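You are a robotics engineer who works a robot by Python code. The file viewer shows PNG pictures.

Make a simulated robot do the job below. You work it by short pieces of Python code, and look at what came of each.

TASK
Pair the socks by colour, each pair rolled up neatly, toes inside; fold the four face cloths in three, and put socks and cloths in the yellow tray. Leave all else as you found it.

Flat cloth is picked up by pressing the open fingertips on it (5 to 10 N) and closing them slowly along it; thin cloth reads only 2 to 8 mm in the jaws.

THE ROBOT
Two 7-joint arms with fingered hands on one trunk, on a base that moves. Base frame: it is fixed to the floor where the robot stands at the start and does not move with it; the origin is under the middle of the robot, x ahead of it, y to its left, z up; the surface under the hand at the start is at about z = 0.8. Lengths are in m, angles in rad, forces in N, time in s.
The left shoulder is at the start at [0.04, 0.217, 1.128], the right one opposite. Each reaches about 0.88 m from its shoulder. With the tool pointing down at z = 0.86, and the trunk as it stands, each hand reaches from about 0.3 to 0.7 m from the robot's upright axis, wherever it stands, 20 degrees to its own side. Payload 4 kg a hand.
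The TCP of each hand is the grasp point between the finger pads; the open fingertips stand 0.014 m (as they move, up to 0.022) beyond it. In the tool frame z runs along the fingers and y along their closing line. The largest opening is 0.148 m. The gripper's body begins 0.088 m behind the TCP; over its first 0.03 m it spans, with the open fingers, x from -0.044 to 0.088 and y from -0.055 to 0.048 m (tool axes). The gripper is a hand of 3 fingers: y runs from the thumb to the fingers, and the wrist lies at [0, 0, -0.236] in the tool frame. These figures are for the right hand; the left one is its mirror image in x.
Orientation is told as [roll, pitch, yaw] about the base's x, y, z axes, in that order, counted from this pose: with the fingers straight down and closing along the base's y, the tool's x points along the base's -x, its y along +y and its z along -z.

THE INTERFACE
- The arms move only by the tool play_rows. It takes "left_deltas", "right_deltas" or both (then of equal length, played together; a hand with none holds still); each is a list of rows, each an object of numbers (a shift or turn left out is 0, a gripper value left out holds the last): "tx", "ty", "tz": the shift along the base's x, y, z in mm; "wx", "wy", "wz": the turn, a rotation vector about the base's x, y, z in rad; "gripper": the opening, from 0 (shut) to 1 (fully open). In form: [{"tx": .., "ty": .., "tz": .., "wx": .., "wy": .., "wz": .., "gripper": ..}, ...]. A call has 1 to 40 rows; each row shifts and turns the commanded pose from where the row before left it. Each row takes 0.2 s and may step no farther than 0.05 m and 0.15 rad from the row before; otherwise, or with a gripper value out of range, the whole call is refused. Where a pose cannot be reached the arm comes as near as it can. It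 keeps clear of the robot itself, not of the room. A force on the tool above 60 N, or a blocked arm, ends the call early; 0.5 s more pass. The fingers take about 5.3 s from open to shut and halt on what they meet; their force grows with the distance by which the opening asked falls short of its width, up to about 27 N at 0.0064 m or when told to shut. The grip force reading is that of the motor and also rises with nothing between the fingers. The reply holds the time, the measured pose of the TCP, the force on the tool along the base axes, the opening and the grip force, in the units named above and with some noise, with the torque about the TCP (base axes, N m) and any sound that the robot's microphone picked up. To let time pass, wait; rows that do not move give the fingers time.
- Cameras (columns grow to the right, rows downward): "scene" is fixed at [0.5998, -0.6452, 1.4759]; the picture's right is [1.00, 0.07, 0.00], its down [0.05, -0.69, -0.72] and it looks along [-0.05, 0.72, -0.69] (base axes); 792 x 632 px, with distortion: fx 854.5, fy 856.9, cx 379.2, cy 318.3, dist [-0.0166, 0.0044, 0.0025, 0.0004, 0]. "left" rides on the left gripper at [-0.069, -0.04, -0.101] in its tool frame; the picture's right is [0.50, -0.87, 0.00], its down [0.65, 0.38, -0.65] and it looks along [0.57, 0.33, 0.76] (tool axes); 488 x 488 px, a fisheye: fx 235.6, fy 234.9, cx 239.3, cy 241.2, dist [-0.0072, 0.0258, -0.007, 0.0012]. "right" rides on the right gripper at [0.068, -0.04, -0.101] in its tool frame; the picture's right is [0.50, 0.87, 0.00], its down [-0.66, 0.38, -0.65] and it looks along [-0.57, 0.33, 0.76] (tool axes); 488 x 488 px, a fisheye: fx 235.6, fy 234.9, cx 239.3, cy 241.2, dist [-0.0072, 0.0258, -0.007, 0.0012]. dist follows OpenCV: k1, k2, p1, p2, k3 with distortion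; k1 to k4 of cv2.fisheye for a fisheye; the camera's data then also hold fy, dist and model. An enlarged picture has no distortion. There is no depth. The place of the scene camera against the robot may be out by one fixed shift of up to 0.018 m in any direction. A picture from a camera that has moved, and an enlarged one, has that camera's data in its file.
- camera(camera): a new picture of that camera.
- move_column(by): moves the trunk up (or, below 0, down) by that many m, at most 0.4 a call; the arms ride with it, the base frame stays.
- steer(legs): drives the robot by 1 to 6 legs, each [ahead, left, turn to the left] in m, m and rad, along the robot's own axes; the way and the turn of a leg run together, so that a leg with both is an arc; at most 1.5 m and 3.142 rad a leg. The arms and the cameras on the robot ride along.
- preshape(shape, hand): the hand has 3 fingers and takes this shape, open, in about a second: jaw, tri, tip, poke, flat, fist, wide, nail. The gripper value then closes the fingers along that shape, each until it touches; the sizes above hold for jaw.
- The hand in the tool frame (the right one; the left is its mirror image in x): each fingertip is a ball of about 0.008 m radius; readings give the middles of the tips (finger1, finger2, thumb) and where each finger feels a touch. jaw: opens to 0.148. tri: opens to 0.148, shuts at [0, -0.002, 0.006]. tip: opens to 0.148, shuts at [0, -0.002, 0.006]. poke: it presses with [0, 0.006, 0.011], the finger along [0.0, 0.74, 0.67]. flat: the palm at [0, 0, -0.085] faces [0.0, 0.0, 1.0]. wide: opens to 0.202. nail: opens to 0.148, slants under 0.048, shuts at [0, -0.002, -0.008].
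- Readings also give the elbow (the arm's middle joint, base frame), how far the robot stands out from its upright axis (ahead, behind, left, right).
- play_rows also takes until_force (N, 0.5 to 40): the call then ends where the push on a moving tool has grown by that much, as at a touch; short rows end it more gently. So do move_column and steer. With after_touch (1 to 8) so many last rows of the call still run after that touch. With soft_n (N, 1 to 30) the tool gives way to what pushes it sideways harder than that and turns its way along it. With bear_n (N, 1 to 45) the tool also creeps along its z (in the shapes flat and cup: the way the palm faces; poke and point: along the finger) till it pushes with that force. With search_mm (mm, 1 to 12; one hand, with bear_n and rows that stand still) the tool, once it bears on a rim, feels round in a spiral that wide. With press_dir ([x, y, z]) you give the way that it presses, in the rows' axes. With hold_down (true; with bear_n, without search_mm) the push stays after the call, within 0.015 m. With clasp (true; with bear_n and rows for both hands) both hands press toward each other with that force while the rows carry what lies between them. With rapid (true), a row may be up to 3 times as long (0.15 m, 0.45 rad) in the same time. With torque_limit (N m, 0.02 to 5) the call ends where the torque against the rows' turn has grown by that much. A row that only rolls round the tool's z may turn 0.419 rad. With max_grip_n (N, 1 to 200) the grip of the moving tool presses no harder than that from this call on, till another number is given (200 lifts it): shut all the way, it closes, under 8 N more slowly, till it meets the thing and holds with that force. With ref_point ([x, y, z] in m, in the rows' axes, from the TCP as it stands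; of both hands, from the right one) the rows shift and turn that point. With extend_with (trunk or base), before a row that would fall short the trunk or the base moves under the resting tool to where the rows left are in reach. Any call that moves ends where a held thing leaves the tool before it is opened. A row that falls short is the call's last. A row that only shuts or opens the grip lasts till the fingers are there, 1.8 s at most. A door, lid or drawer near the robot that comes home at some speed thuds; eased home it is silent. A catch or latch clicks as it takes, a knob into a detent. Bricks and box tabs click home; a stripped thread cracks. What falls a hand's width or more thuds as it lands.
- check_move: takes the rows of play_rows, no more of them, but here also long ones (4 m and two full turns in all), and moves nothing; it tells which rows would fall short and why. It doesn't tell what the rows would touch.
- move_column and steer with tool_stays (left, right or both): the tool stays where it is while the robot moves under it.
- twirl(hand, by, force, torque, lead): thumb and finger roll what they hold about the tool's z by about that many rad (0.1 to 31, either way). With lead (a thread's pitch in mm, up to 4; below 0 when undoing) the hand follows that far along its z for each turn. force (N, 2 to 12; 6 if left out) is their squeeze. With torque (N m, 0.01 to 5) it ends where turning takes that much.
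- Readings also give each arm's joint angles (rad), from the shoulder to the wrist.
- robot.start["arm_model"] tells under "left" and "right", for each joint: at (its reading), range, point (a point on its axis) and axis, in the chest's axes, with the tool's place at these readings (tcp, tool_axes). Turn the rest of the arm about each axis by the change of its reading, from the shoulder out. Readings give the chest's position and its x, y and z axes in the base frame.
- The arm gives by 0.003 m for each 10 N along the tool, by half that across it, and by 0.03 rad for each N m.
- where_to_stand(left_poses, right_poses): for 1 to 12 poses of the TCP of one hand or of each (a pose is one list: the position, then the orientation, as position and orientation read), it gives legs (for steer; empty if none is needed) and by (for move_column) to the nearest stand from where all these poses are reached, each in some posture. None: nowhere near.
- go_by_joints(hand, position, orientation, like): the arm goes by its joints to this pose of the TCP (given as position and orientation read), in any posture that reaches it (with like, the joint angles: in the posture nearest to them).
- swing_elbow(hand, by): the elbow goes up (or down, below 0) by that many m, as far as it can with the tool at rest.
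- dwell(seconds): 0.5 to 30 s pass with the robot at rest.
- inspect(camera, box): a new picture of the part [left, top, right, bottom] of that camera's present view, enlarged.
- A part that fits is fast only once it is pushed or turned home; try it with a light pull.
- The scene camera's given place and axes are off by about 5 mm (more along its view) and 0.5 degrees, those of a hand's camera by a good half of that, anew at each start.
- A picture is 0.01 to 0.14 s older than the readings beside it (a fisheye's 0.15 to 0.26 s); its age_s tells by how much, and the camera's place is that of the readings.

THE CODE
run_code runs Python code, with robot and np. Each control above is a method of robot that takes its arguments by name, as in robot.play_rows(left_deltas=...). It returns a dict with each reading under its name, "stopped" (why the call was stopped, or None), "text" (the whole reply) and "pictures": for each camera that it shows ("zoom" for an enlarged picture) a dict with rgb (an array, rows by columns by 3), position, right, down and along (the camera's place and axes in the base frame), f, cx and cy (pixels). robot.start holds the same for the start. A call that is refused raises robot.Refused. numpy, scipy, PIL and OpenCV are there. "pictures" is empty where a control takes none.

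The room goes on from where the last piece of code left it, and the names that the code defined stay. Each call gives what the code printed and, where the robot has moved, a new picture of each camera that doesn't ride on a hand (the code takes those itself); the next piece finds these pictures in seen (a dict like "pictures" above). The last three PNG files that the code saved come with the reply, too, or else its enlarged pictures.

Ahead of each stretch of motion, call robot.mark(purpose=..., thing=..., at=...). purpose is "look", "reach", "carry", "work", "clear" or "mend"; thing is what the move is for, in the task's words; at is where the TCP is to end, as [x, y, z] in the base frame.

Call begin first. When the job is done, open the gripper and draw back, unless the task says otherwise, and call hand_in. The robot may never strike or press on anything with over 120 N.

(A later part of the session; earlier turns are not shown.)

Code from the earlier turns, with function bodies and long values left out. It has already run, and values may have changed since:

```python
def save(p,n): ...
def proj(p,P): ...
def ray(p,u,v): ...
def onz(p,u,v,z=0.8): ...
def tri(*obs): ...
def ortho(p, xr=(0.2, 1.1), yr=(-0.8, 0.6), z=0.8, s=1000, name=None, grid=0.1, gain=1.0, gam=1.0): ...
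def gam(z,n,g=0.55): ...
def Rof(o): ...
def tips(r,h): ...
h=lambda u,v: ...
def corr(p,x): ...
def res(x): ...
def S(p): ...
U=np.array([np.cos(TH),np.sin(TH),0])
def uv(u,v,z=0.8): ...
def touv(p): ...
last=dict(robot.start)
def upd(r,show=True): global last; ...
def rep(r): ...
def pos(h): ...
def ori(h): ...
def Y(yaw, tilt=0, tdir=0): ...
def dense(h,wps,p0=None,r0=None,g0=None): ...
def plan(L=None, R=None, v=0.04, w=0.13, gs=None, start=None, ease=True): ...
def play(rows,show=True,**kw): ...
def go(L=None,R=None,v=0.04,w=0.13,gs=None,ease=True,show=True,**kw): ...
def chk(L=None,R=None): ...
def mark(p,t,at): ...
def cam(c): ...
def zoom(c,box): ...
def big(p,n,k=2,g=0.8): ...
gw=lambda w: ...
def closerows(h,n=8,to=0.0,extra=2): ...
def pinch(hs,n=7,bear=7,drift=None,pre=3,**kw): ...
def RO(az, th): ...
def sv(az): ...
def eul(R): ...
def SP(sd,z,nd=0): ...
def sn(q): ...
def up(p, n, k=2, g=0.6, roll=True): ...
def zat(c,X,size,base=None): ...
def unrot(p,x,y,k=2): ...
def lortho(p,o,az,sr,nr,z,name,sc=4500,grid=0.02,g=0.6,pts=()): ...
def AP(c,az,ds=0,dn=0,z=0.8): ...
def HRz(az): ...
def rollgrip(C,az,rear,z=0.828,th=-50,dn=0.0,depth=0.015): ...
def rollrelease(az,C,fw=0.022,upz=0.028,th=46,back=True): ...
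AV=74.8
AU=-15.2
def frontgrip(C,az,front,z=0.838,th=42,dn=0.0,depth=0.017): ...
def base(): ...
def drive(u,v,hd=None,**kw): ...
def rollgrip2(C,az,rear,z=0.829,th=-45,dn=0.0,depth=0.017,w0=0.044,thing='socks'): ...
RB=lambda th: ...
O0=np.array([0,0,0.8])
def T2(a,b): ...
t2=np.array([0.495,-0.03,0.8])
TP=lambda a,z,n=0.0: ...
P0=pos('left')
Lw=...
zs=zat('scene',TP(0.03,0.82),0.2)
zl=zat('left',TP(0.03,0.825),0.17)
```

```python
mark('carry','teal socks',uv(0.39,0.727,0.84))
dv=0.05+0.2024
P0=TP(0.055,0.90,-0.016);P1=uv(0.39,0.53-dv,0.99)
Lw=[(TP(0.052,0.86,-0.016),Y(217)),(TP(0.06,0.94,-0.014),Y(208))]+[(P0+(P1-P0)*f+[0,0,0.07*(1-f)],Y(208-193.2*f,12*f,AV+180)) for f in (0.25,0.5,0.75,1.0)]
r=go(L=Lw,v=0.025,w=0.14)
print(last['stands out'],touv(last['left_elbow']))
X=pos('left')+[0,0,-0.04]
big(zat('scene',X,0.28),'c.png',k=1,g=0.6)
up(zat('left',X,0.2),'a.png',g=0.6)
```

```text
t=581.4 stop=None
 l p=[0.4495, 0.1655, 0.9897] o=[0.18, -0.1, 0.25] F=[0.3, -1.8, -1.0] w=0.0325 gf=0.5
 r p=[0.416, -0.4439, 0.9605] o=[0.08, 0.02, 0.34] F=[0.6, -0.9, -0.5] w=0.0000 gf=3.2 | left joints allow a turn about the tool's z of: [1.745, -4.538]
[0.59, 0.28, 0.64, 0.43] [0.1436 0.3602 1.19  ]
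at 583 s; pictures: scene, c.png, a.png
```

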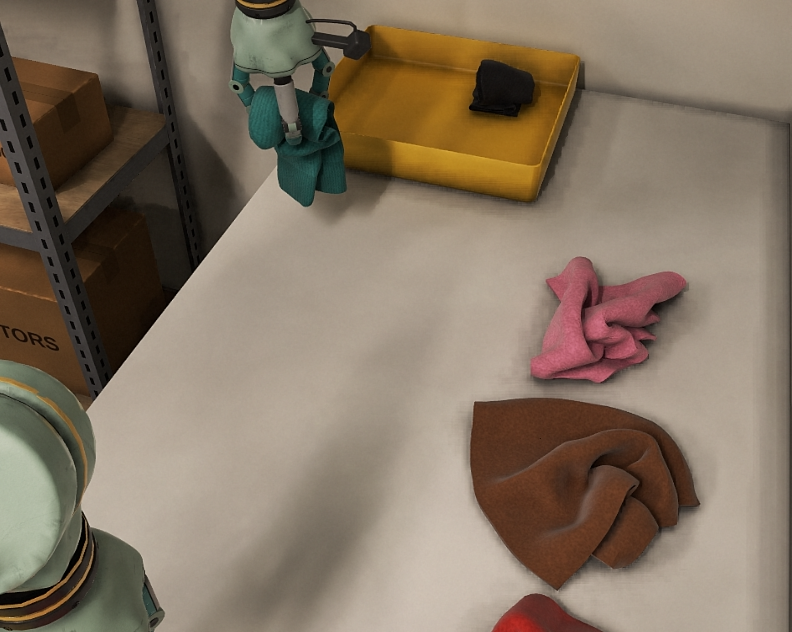

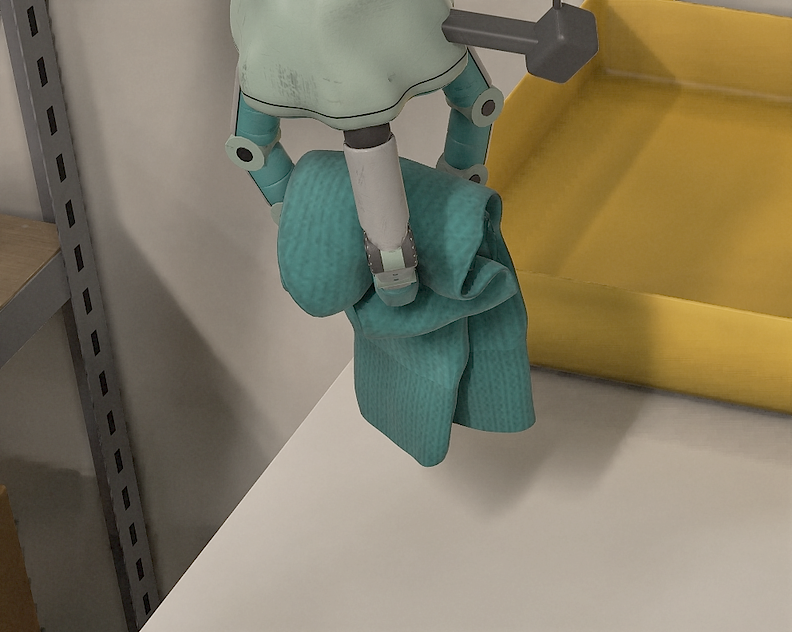

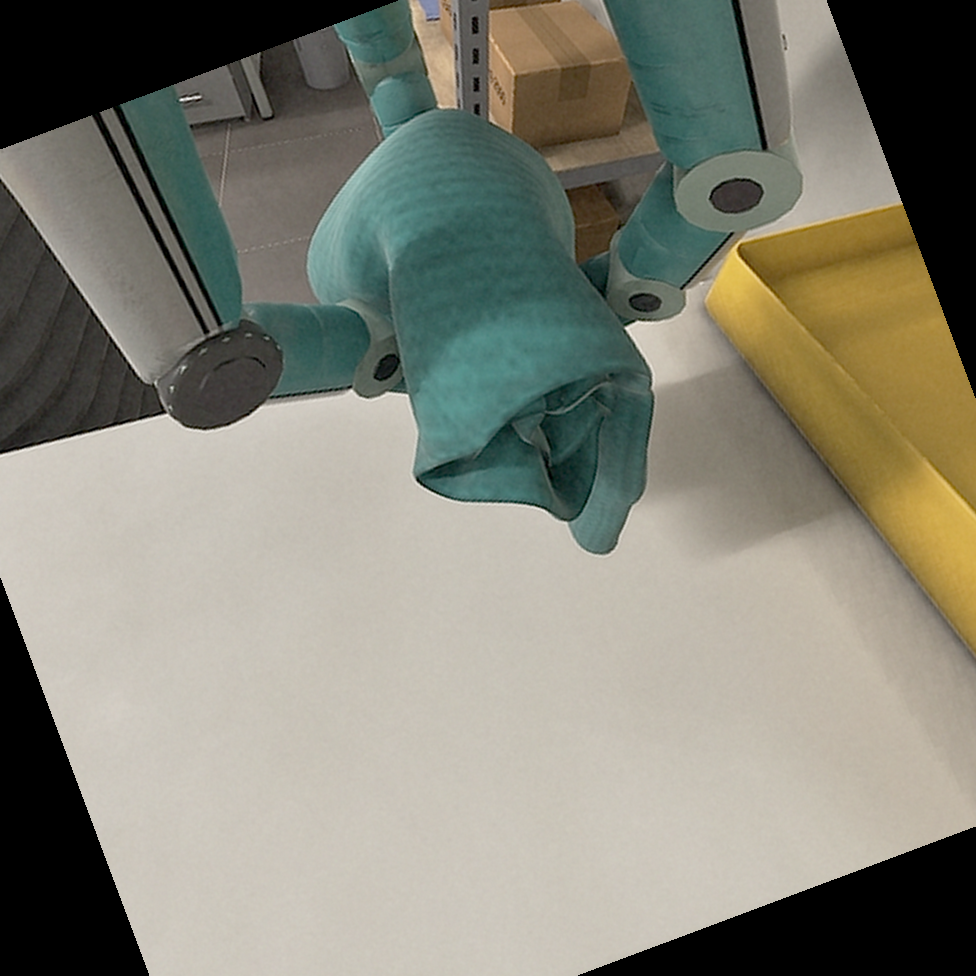

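```python
drive(0.0,0.0,0)
Lw=[(uv(0.388,0.54,0.975),RB(12)),(uv(0.388,0.578,0.945),RB(12)),(uv(0.388,0.606,0.911),RB(13)),(uv(0.388,0.64,0.887),RB(15)),(uv(0.388,0.68,0.865),RB(20)),(uv(0.388,0.712,0.848),RB(25)),(uv(0.388,0.729,0.839),RB(28))]
c=chk(Lw,None)
if 'every row' in c['text']:
    r=go(L=Lw,v=0.015)
print(touv(pos('left')),touv(last['left_elbow']),last['stands out'])
big(zat('scene',uv(0.42,0.71,0.84),0.24),'c.png',k=1,g=0.6)
up(zat('left',uv(0.40,0.715,0.83),0.15),'a.png',g=0.6)
```

```text
t=591.3 stop=None
 l p=[0.4966, 0.3676, 0.9898] o=[0.18, -0.1, 0.26] F=[0.2, -0.9, -0.3] w=0.0325 gf=0.8
 r p=[0.4682, -0.2424, 0.9606] o=[0.08, 0.02, 0.35] F=[-0.1, -1.3, -0.5] w=0.0000 gf=2.8 | 
base [-0.005 -0.     0.   ] 0.3603931061116771 [0.59, 0.28, 0.64, 0.43]
every row is in reach
left fingertips at the last pose, as now bent (base frame): [[0.583, 0.619, 0.845], [0.543, 0.61, 0.835], [0.572, 0.586, 0.825]]
t=596.8 stop=None
 l p=[0.5653, 0.6013, 0.839] o=[0.43, -0.24, 0.2] F=[-0.1, -1.5, -1.5] w=0.0325 gf=0.5
 r p=[0.4681, -0.2428, 0.9606] o=[0.08, 0.02, 0.35] F=[0.2, -1.3, -0.3] w=0.0000 gf=2.9 | left joints allow a turn about the tool's z of: [1.745, -4.363]
[0.3879 0.7285 0.839 ] [0.1196 0.5744 1.133 ] [0.59, 0.28, 0.77, 0.43]
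at 597 s; pictures: scene, c.png, a.png
```

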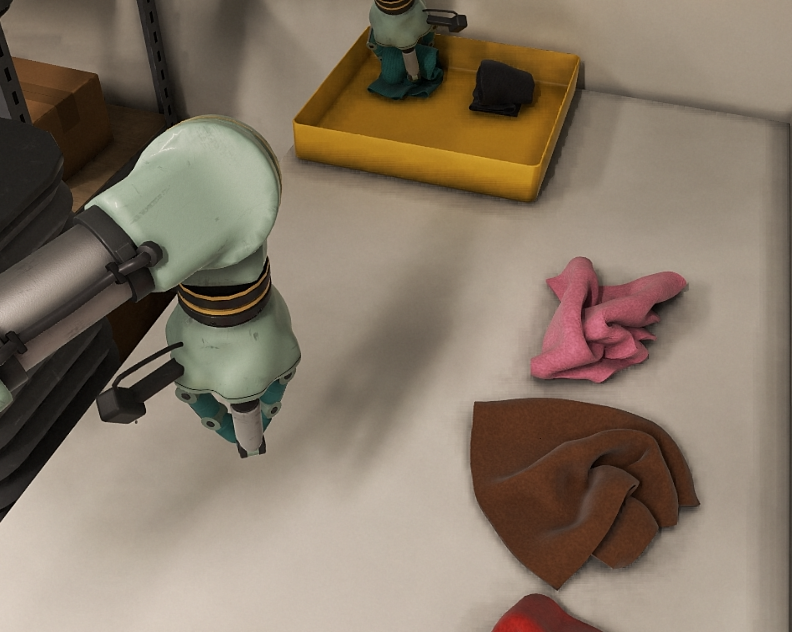

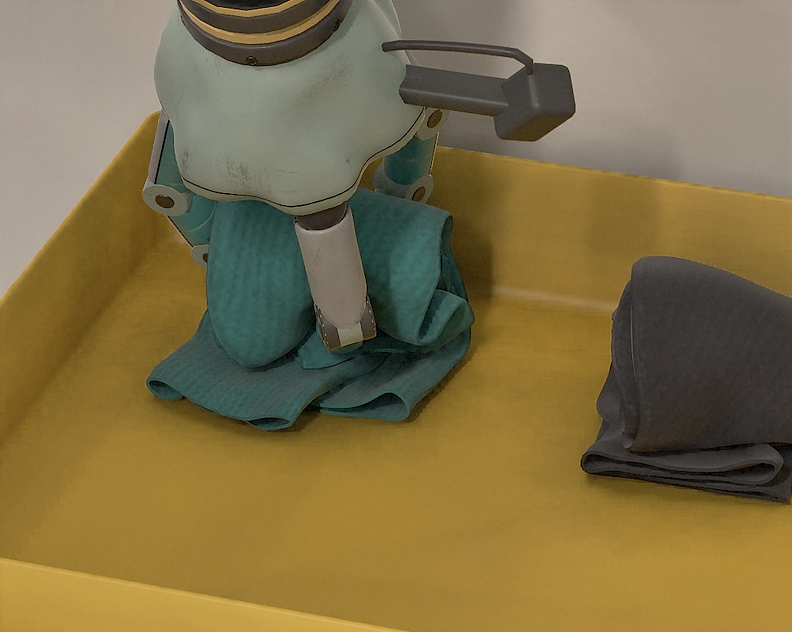

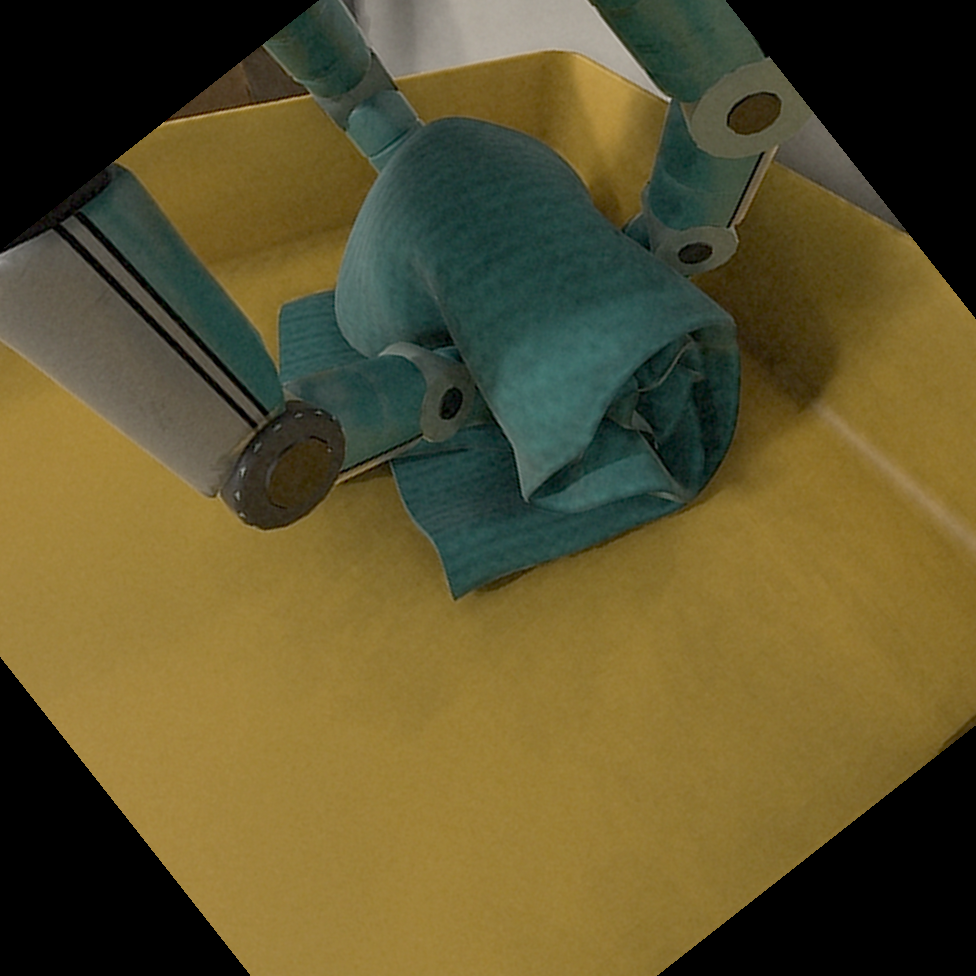

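```python
r=go(L=[(uv(0.386,0.716,0.840),RB(46))],v=0.005,show=False)
print([touv(t) for t in tips(last,'left')],last['left_force'])
mark('clear','teal socks',uv(0.39,0.62,0.95))
r=go(L=[(uv(0.378,0.712,0.862),RB(40),gw(0.085))],gs=0.04,v=0.004,ease=False)
print([touv(t) for t in tips(last,'left')])
big(zat('scene',uv(0.42,0.71,0.84),0.24),'c.png',k=1,g=0.6)
up(zat('left',uv(0.40,0.715,0.83),0.15),'a.png',g=0.6)
```

```text
[array([0.3995, 0.7354, 0.8529]), array([0.3619, 0.7204, 0.8364]), array([0.3972, 0.7071, 0.8219])] [0.2, -1.3, -2.8]
t=600.4 stop=None
 l p=[0.5515, 0.5879, 0.862] o=[0.62, -0.32, 0.16] F=[0.4, -1.2, -2.6] w=0.0846 gf=0.0
 r p=[0.4683, -0.243, 0.9604] o=[0.08, 0.02, 0.35] F=[0.7, -1.2, -0.2] w=0.0000 gf=3.5 | left joints allow a turn about the tool's z of: [1.745, -4.189]
[array([0.4022, 0.7483, 0.8846]), array([0.3284, 0.7153, 0.8581]), array([0.4036, 0.6832, 0.8297])]
at 601 s; pictures: scene, c.png, a.png
```

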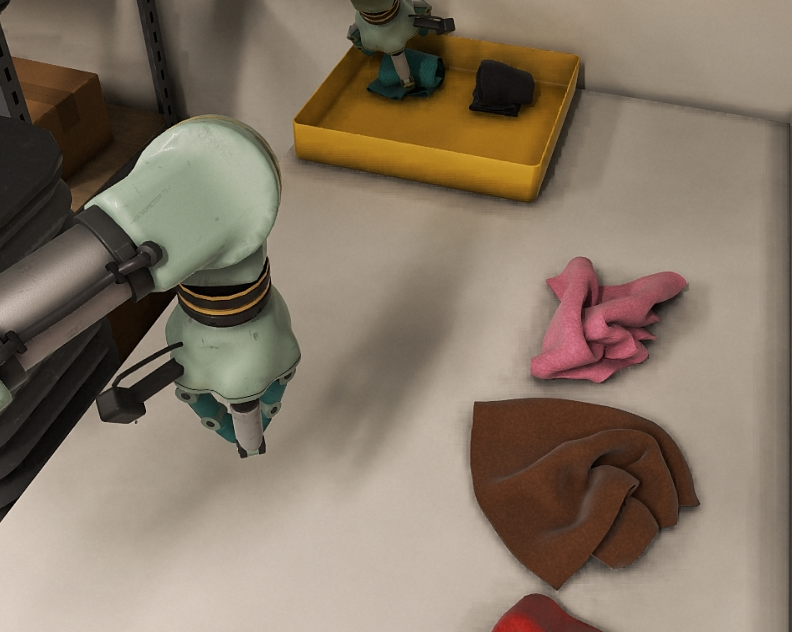

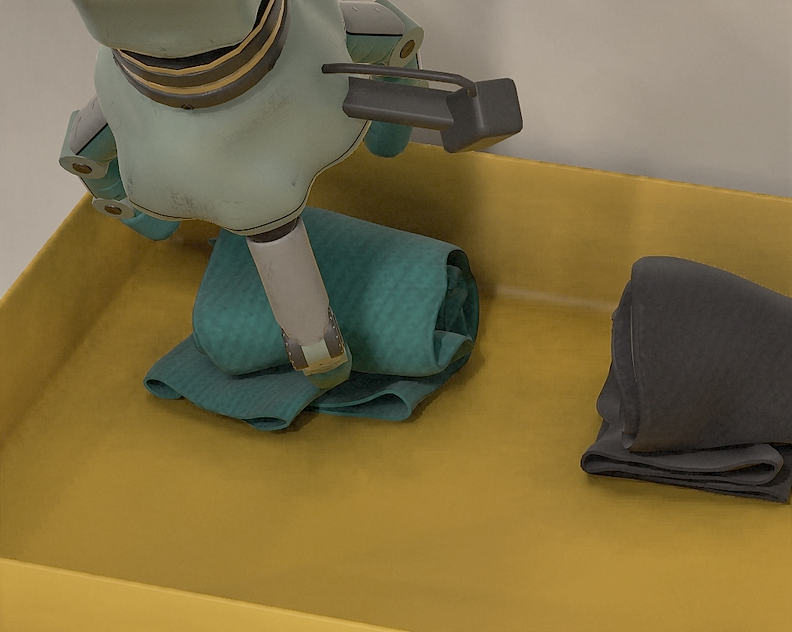

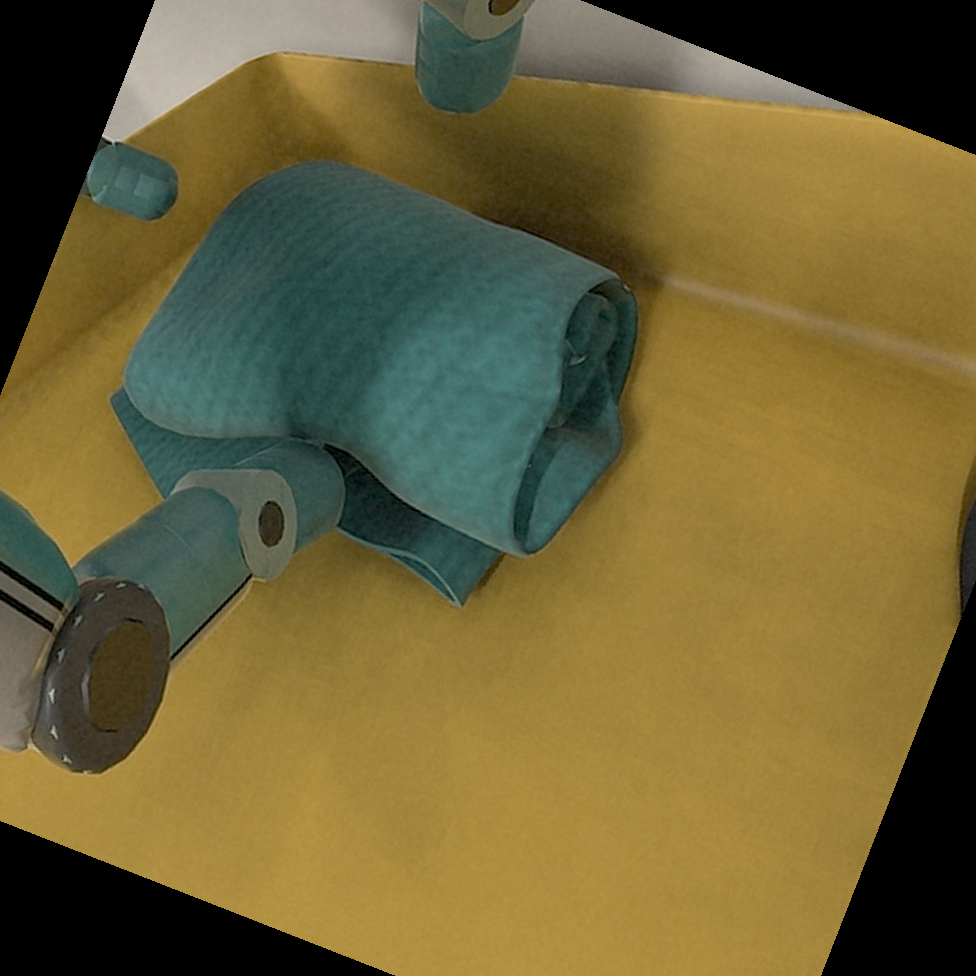

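```python
r=go(L=[(uv(0.38,0.695,0.88),RB(36)),(uv(0.40,0.66,0.95),RB(15))],v=0.02)
zl=zat('left',uv(0.46,0.72,0.83),0.36)
lortho(zl,O0,AU,(0.28,0.66),(0.58,0.82),0.82,'a.png',sc=2600,g=0.6)
big(zat('scene',uv(0.46,0.71,0.83),0.28),'b.png',k=1,g=0.6)
zp=zat('scene',np.array([0.81,0.06,0.82]),0.24); big(zp,'c.png',k=2,g=0.9)
```

```text
t=602.7 stop=None
 l p=[0.5593, 0.5315, 0.9504] o=[0.23, -0.13, 0.24] F=[-0.2, -0.7, -1.0] w=0.0848 gf=0.1
 r p=[0.4683, -0.2429, 0.9604] o=[0.08, 0.02, 0.35] F=[0.7, -1.2, 0.2] w=0.0000 gf=3.2 | left joints allow a turn about the tool's z of: [1.396, -4.712]
at 603 s; pictures: scene, a.png, b.png, c.png
```

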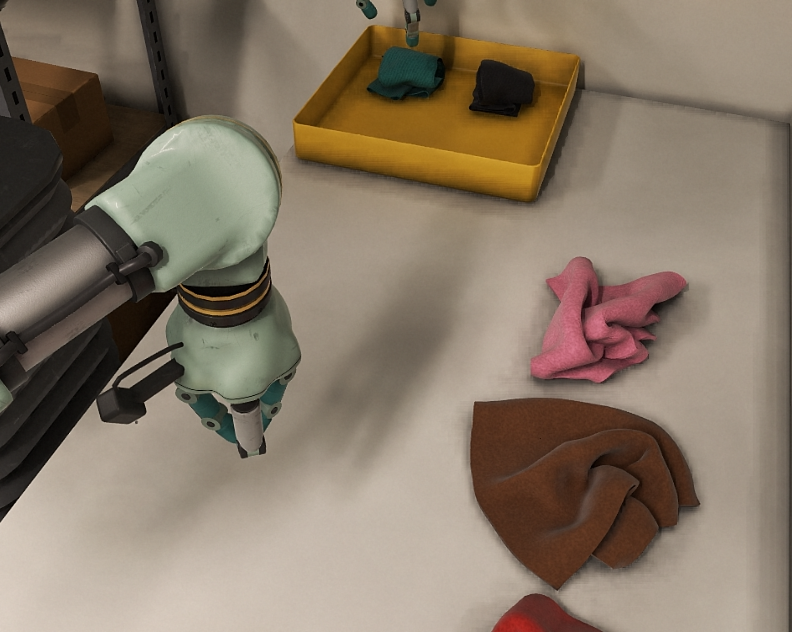

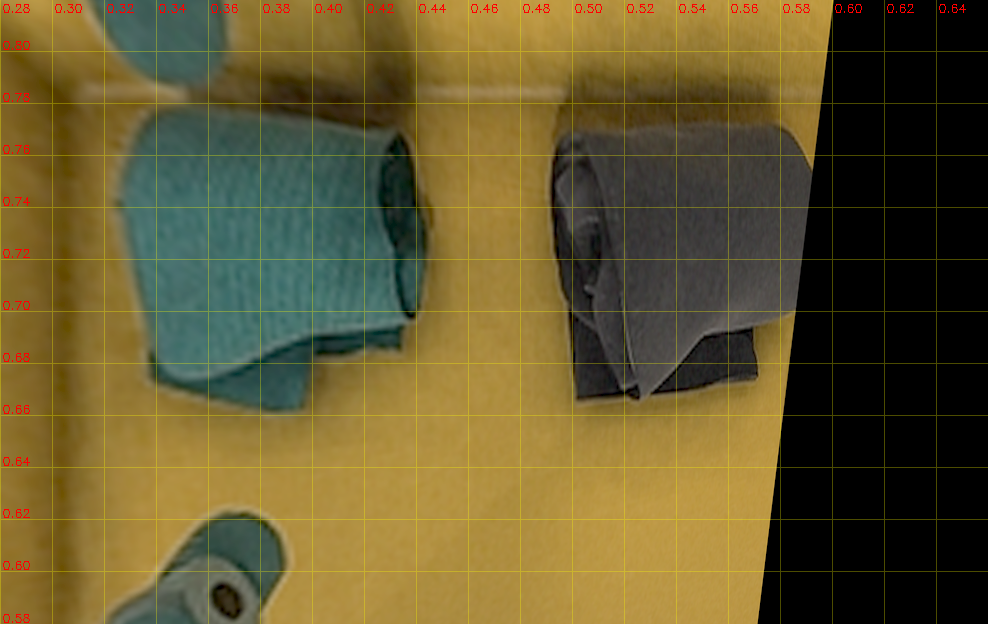

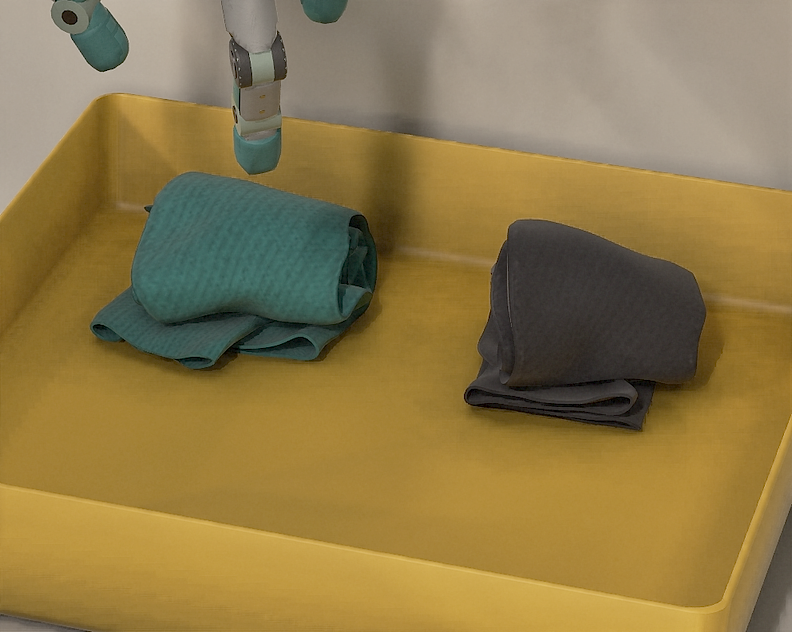

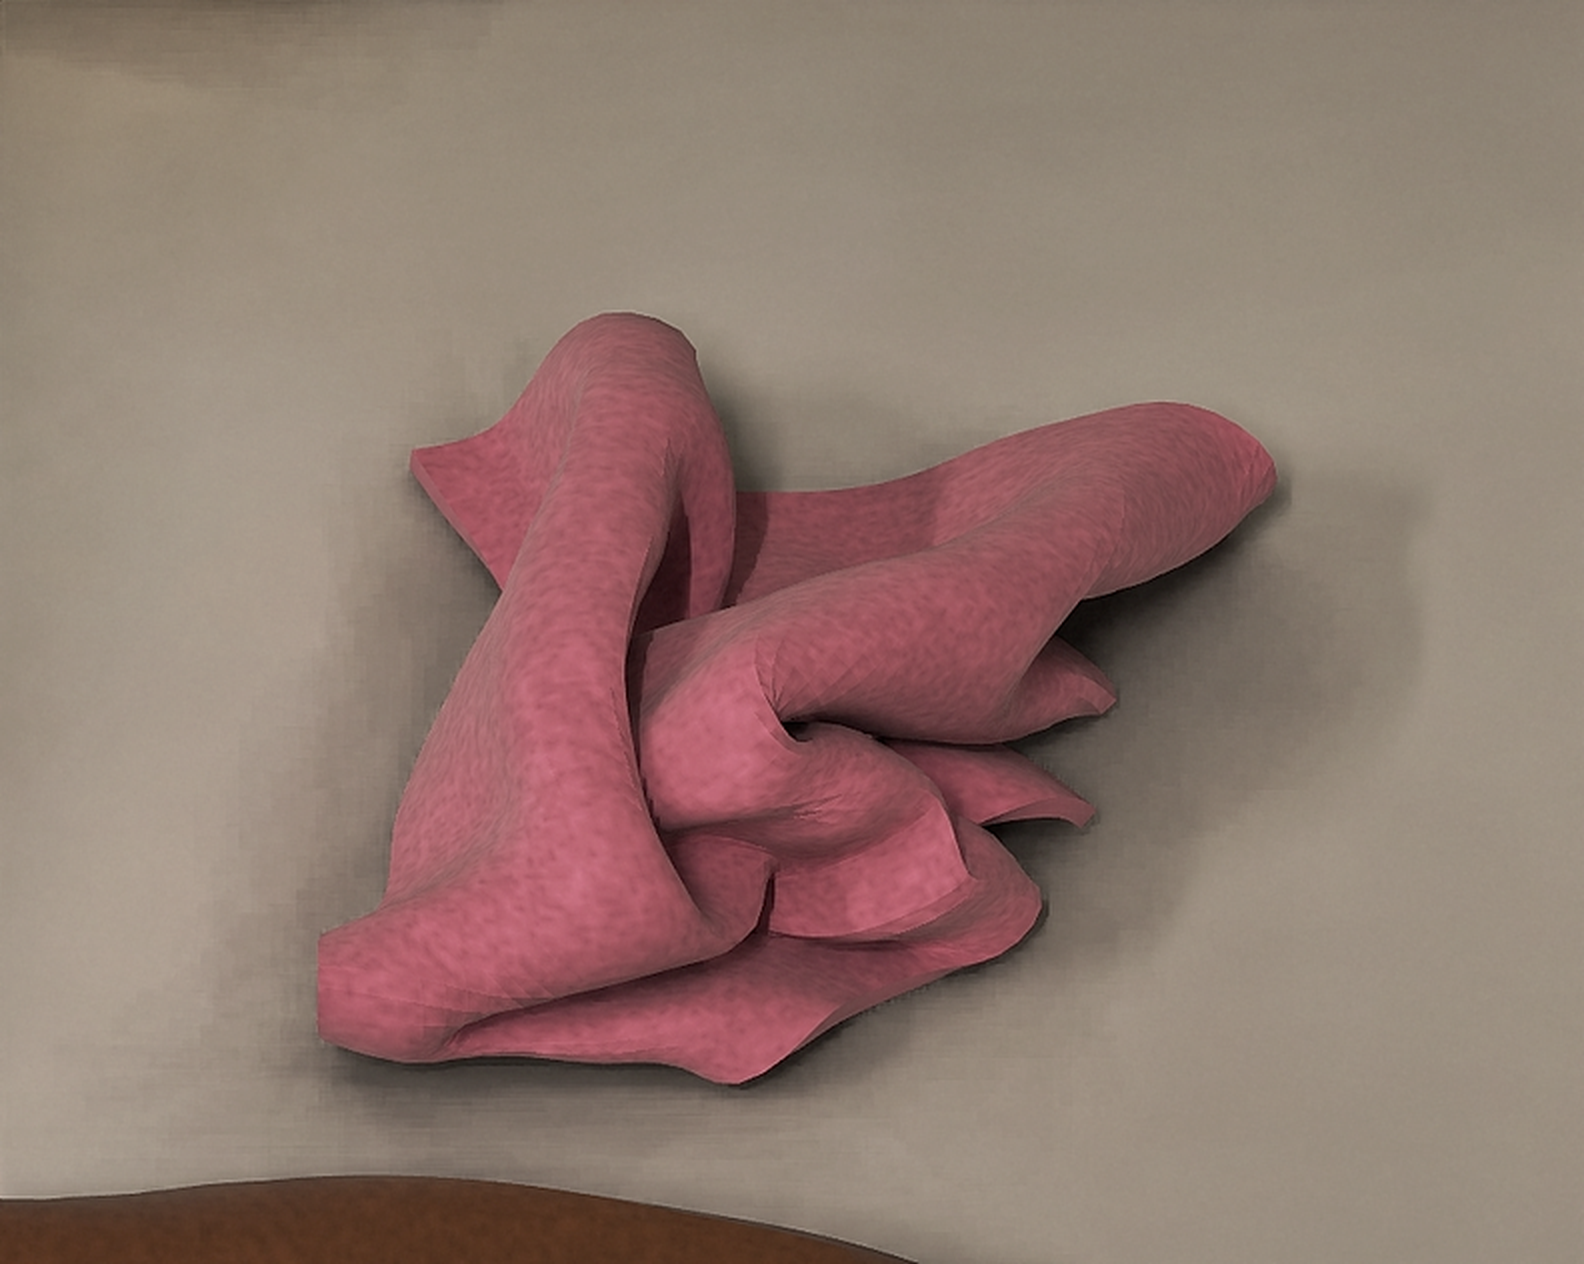

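```python
YL=lambda th=0,dy=0: Y(104.8+dy,th,AU)      # th>0: wrist leans away from the robot
YR=lambda th=0,dy=0: Y(44.8+dy,th,AU)
mark('reach','pink face cloth',uv(0.70,0.29,0.815))
r=go(L=[(uv(0.48,0.53,0.96),Y(50,8,AV+200),gw(0.07)),(uv(0.66,0.335,0.915),YL(-22),gw(0.05))],w=0.14)
zl=zat('left',uv(0.75,0.27,0.82),0.26); up(zl,'a.png',g=0.8)
lortho(zl,O0,AU,(0.64,0.90),(0.14,0.40),0.805,'b.png',sc=3500,g=0.8)
zp=zat('scene',np.array([0.81,0.06,0.82]),0.28)
lortho(zp,O0,AU,(0.64,0.90),(0.14,0.40),0.805,'c.png',sc=3500,g=0.8)
```

```text
t=606.0 stop=None
 l p=[0.7243, 0.1502, 0.9151] o=[-0.34, 0.19, 1.8] F=[-0.6, 0.9, 0.3] w=0.0507 gf=0.0
 r p=[0.468, -0.243, 0.9607] o=[0.08, 0.02, 0.35] F=[0.4, -1.1, -1.0] w=0.0000 gf=3.3 | left joints allow a turn about the tool's z of: [3.84, -2.618]
at 606 s; pictures: scene, a.png, b.png, c.png
```

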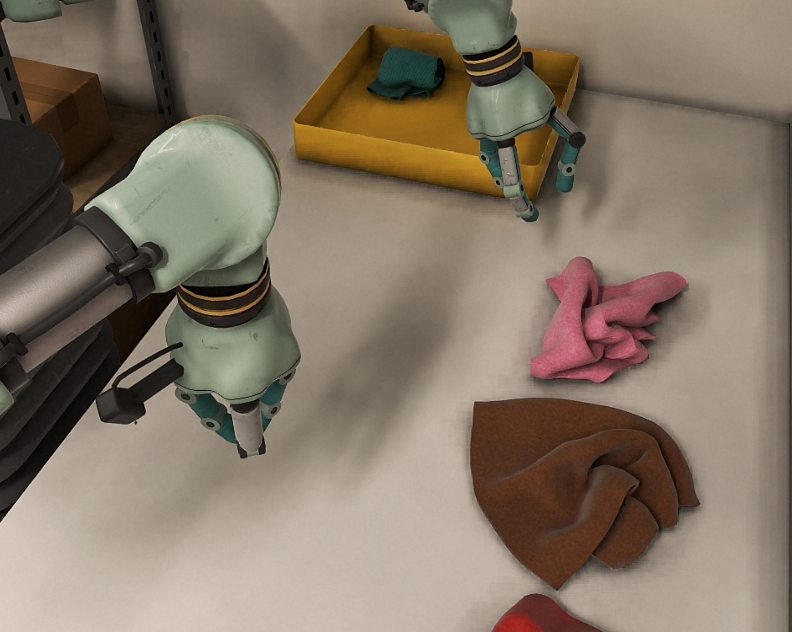

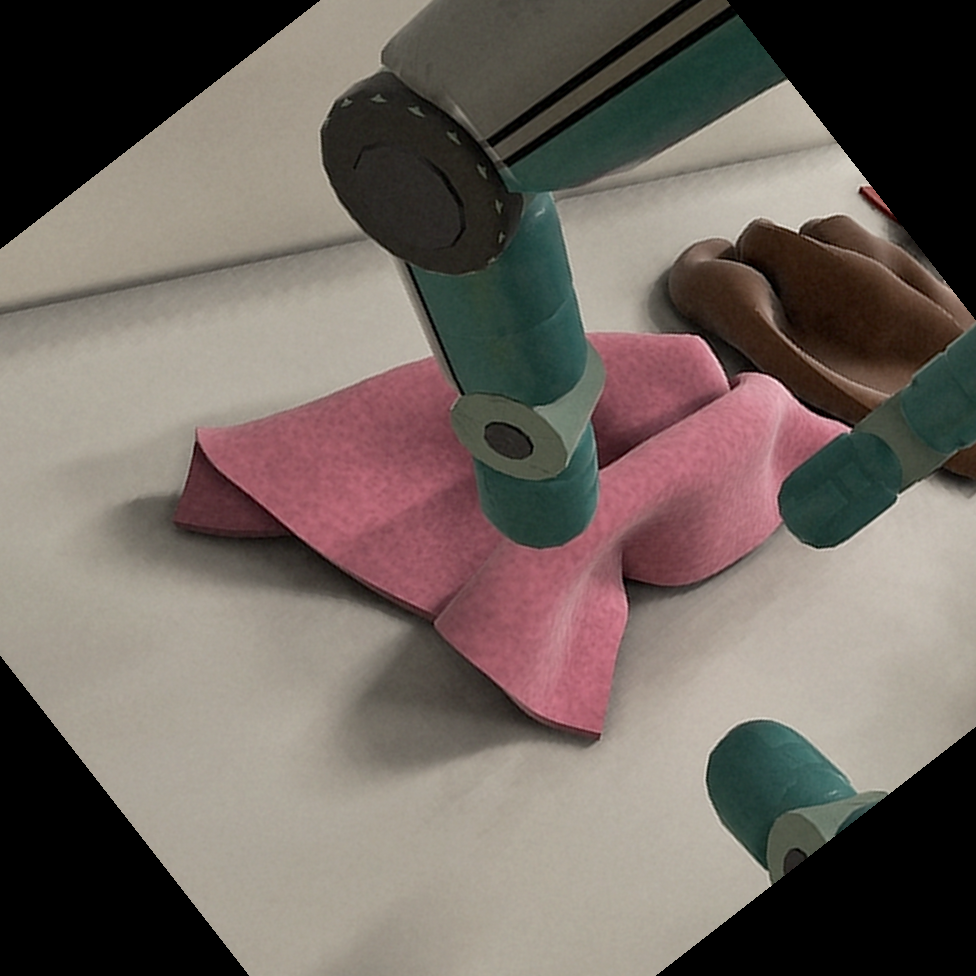

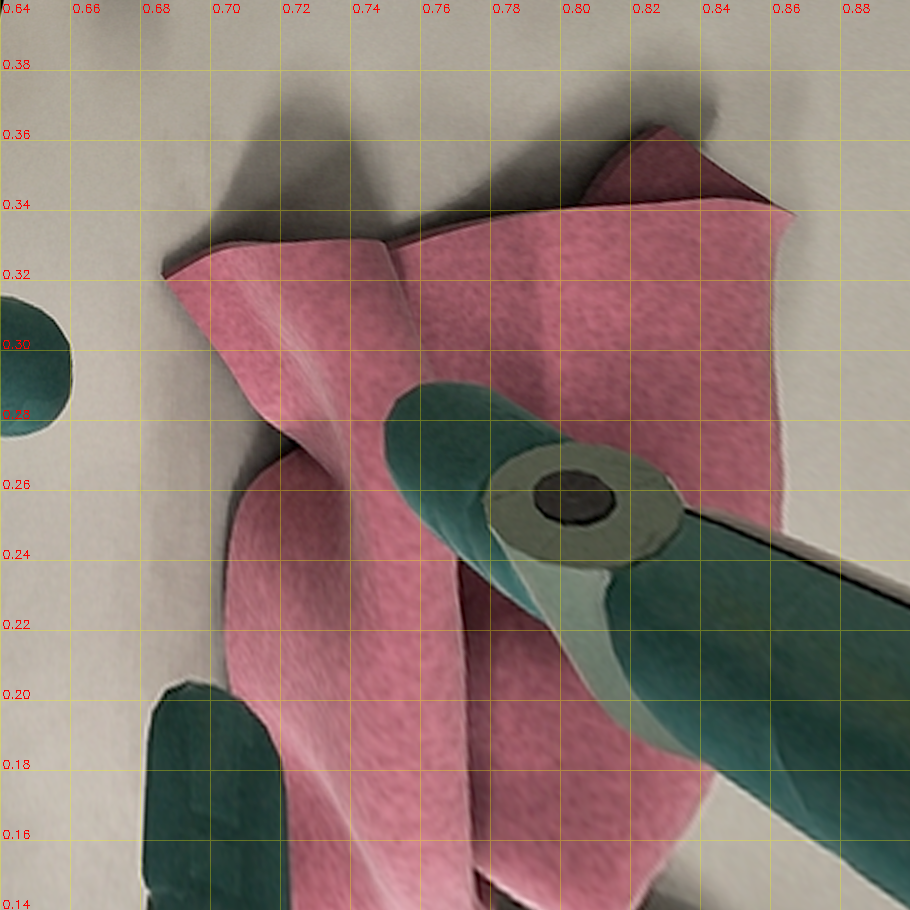

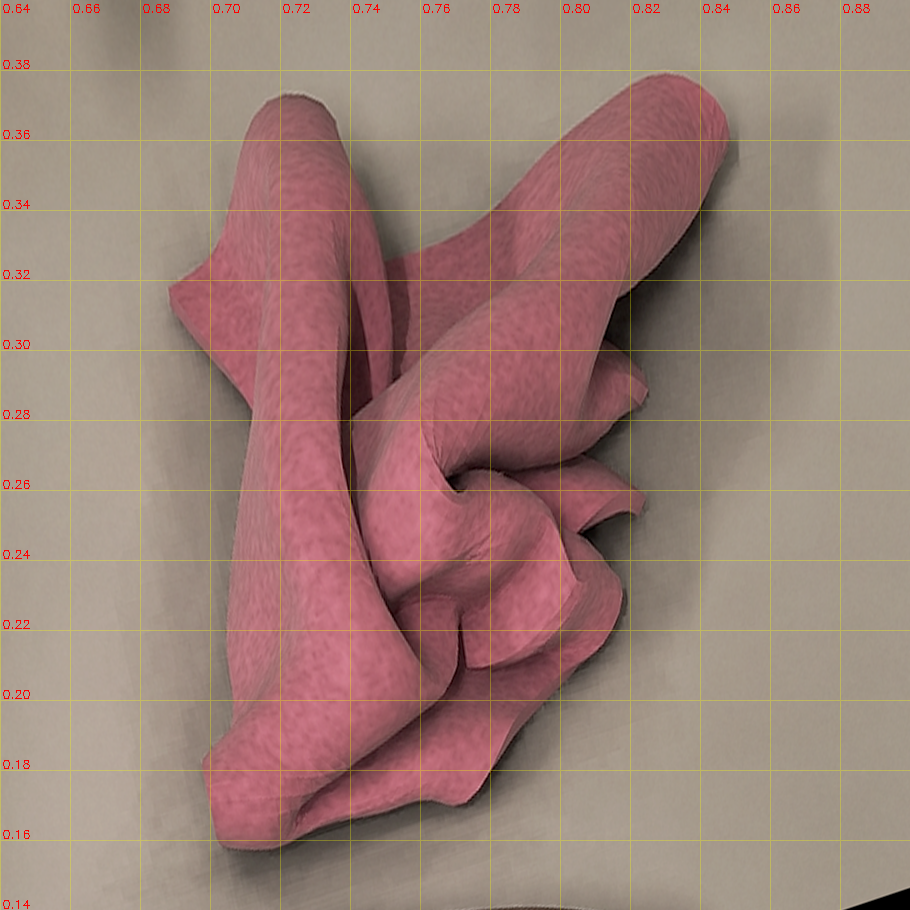

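```python
Pp=uv(0.719,0.306,0.83)
Lw=[(Pp+[0,0,0.03]-0.008*U,YL(-19),gw(0.03)),(Pp,YL(-18))]
c=chk(Lw+[(Pp-[0,0,0.02],YL(-18))],None)
r=go(L=Lw,v=0.016,gs=0.06)
up(zat('left',uv(0.715,0.305,0.815),0.12),'a.png',g=0.8)
print([touv(t) for t in tips(last,'left')])
```

```text
every row is in reach
left fingertips at the last pose, as now bent (base frame): [[0.755, 0.129, 0.796], [0.767, 0.074, 0.805], [0.806, 0.116, 0.813]]
t=608.3 stop=None
 l p=[0.7747, 0.1068, 0.8297] o=[-0.28, 0.15, 1.81] F=[-0.2, 1.1, 0.9] w=0.0297 gf=0.0
 r p=[0.468, -0.2434, 0.9606] o=[0.08, 0.02, 0.35] F=[-0.1, -0.4, -0.9] w=0.0000 gf=3.7 | left joints allow a turn about the tool's z of: [3.491, -2.793]
[array([0.7028, 0.3174, 0.8182]), array([0.7209, 0.2828, 0.8238]), array([0.7403, 0.3177, 0.8309])]
at 608 s; pictures: scene, a.png
```

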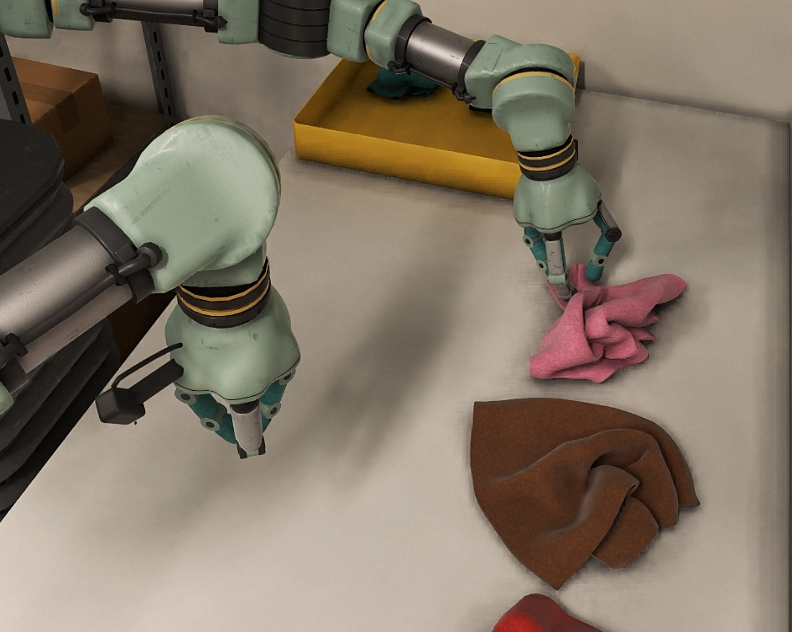

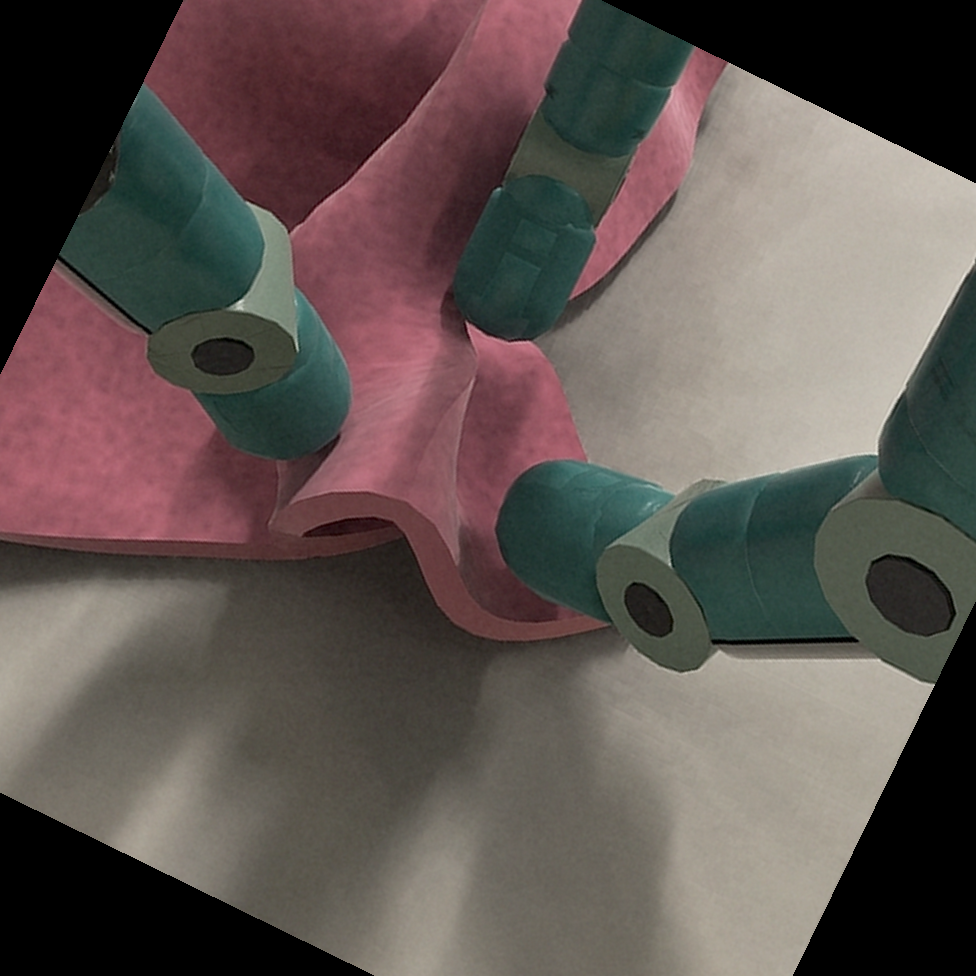

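```python
r=go(L=[(uv(0.714,0.305,0.8215),YL(-17))],v=0.004,show=False)
print(last['left_force'])
r=go(L=[(uv(0.712,0.305,0.817),YL(-17),0.0)],gs=0.04,v=0.002,ease=False)
r=play({'left_deltas':[{}]*2})
up(zat('left',uv(0.715,0.305,0.815),0.12),'a.png',g=0.8)
print(last['left_fingertips'])
```

```text
[2.1, -0.6, 2.8]
t=611.9 stop=None
 l p=[0.7665, 0.1087, 0.8188] o=[-0.26, 0.15, 1.81] F=[-0.5, 1.7, 4.7] w=0.0204 gf=26.9
 r p=[0.4678, -0.2434, 0.9606] o=[0.08, 0.02, 0.35] F=[-0.1, -0.8, -0.9] w=0.0000 gf=2.9 | left joints allow a turn about the tool's z of: [3.491, -2.793]
t=612.4 stop=None
 l p=[0.7665, 0.1088, 0.8188] o=[-0.26, 0.15, 1.81] F=[-0.5, 1.5, 5.1] w=0.0206 gf=26.9
 r p=[0.4678, -0.2434, 0.9606] o=[0.08, 0.02, 0.35] F=[0.0, -0.7, -1.1] w=0.0000 gf=3.2 | left joints allow a turn about the tool's z of: [3.491, -2.793]
[[-0.0042, 0.0032, -0.0006], [0.005, 0.0051, 0.0002], [0.0002, -0.0131, 0.0029]]
at 612 s; pictures: scene, a.png
```

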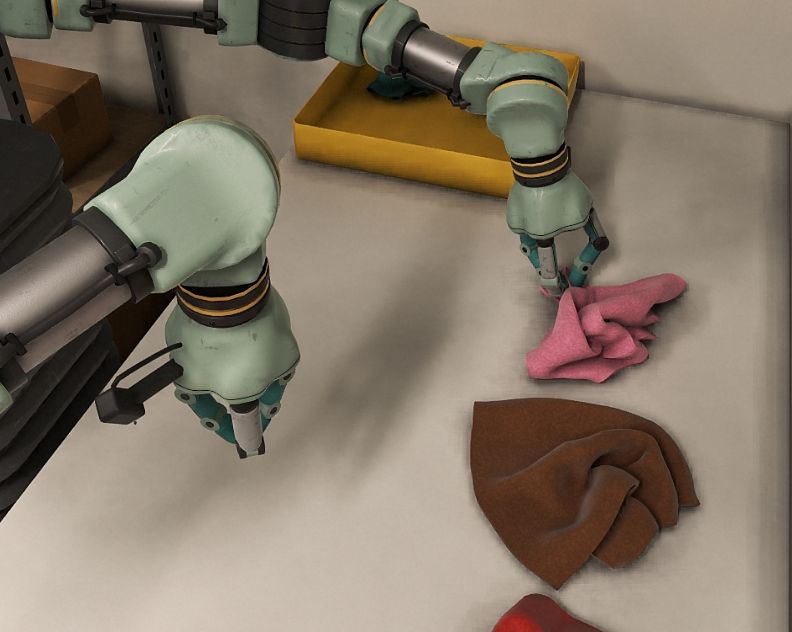

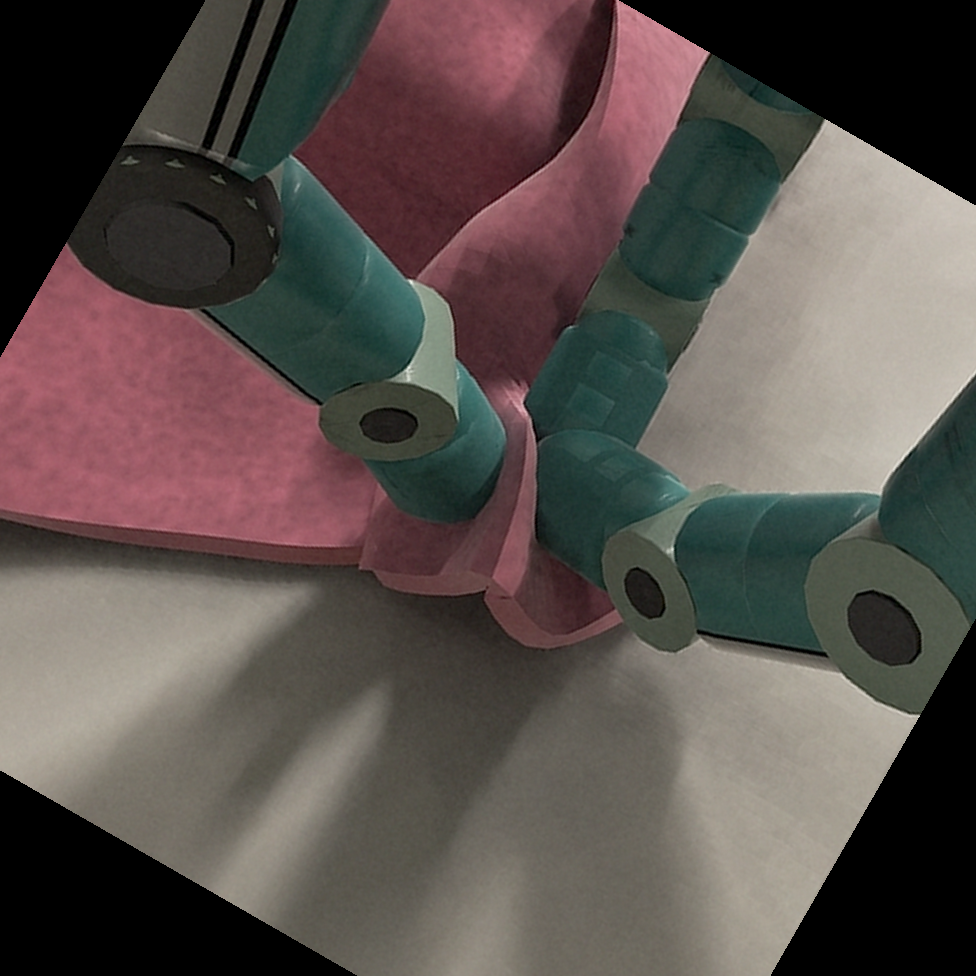

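```python
mark('work','pink face cloth',uv(0.52,0.15,1.22))
RS=lambda t,dy=0: Y(44.8+dy,t,AV+180)
Lw=[(uv(0.712,0.305,0.86),YL(-19)),(uv(0.70,0.29,1.0),YL(-28)),(uv(0.63,0.24,1.14),YL(-28)),(uv(0.53,0.16,1.22),YL(-22))]
Rw=[(uv(0.515,-0.115,0.962),Y(22,8,-80),0.05),(uv(0.51,-0.13,0.975),RS(30,-12),0.2),(uv(0.50,-0.15,0.99),RS(52,-4),0.35),(uv(0.50,-0.15,1.0),RS(68),0.5)]
c=chk(Lw,Rw)
if 'every row' in c['text']:
    r=go(L=Lw,R=Rw,v=0.03)
    robot.dwell(seconds=0.6)
    Xh=uv(0.53,0.16,1.02)
    zs=zat('scene',Xh,0.5);zr=zat('right',Xh,0.55);zl=zat('left',Xh,0.4)
    big(zs,'a.png',k=1.5,g=0.8);up(zr,'b.png',g=0.8);up(zl,'c.png',g=0.8)
```

```text
every row is in reach
left fingertips at the last pose, as now bent (base frame): [[0.549, 0.019, 1.216], [0.55, 0.009, 1.218], [0.566, 0.018, 1.22]]
right fingertips at the last pose, as now bent (base frame): [[0.438, -0.271, 0.994], [0.445, -0.268, 1.004], [0.451, -0.274, 0.994]]
t=617.5 stop=None
 l p=[0.554, 0.0151, 1.2184] o=[-0.34, 0.18, 1.8] F=[-0.3, 0.8, 0.0] w=0.0188 gf=27.1
 r p=[0.4437, -0.2761, 1.0001] o=[0.89, -0.93, 0.31] F=[-1.4, -5.6, -4.3] w=0.0739 gf=0.0 | left joints allow a turn about the tool's z of: [3.84, -2.618] ; right joints allow a turn about the tool's z of: [2.443, -3.665]
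at 621 s; pictures: scene, a.png, b.png, c.png
```

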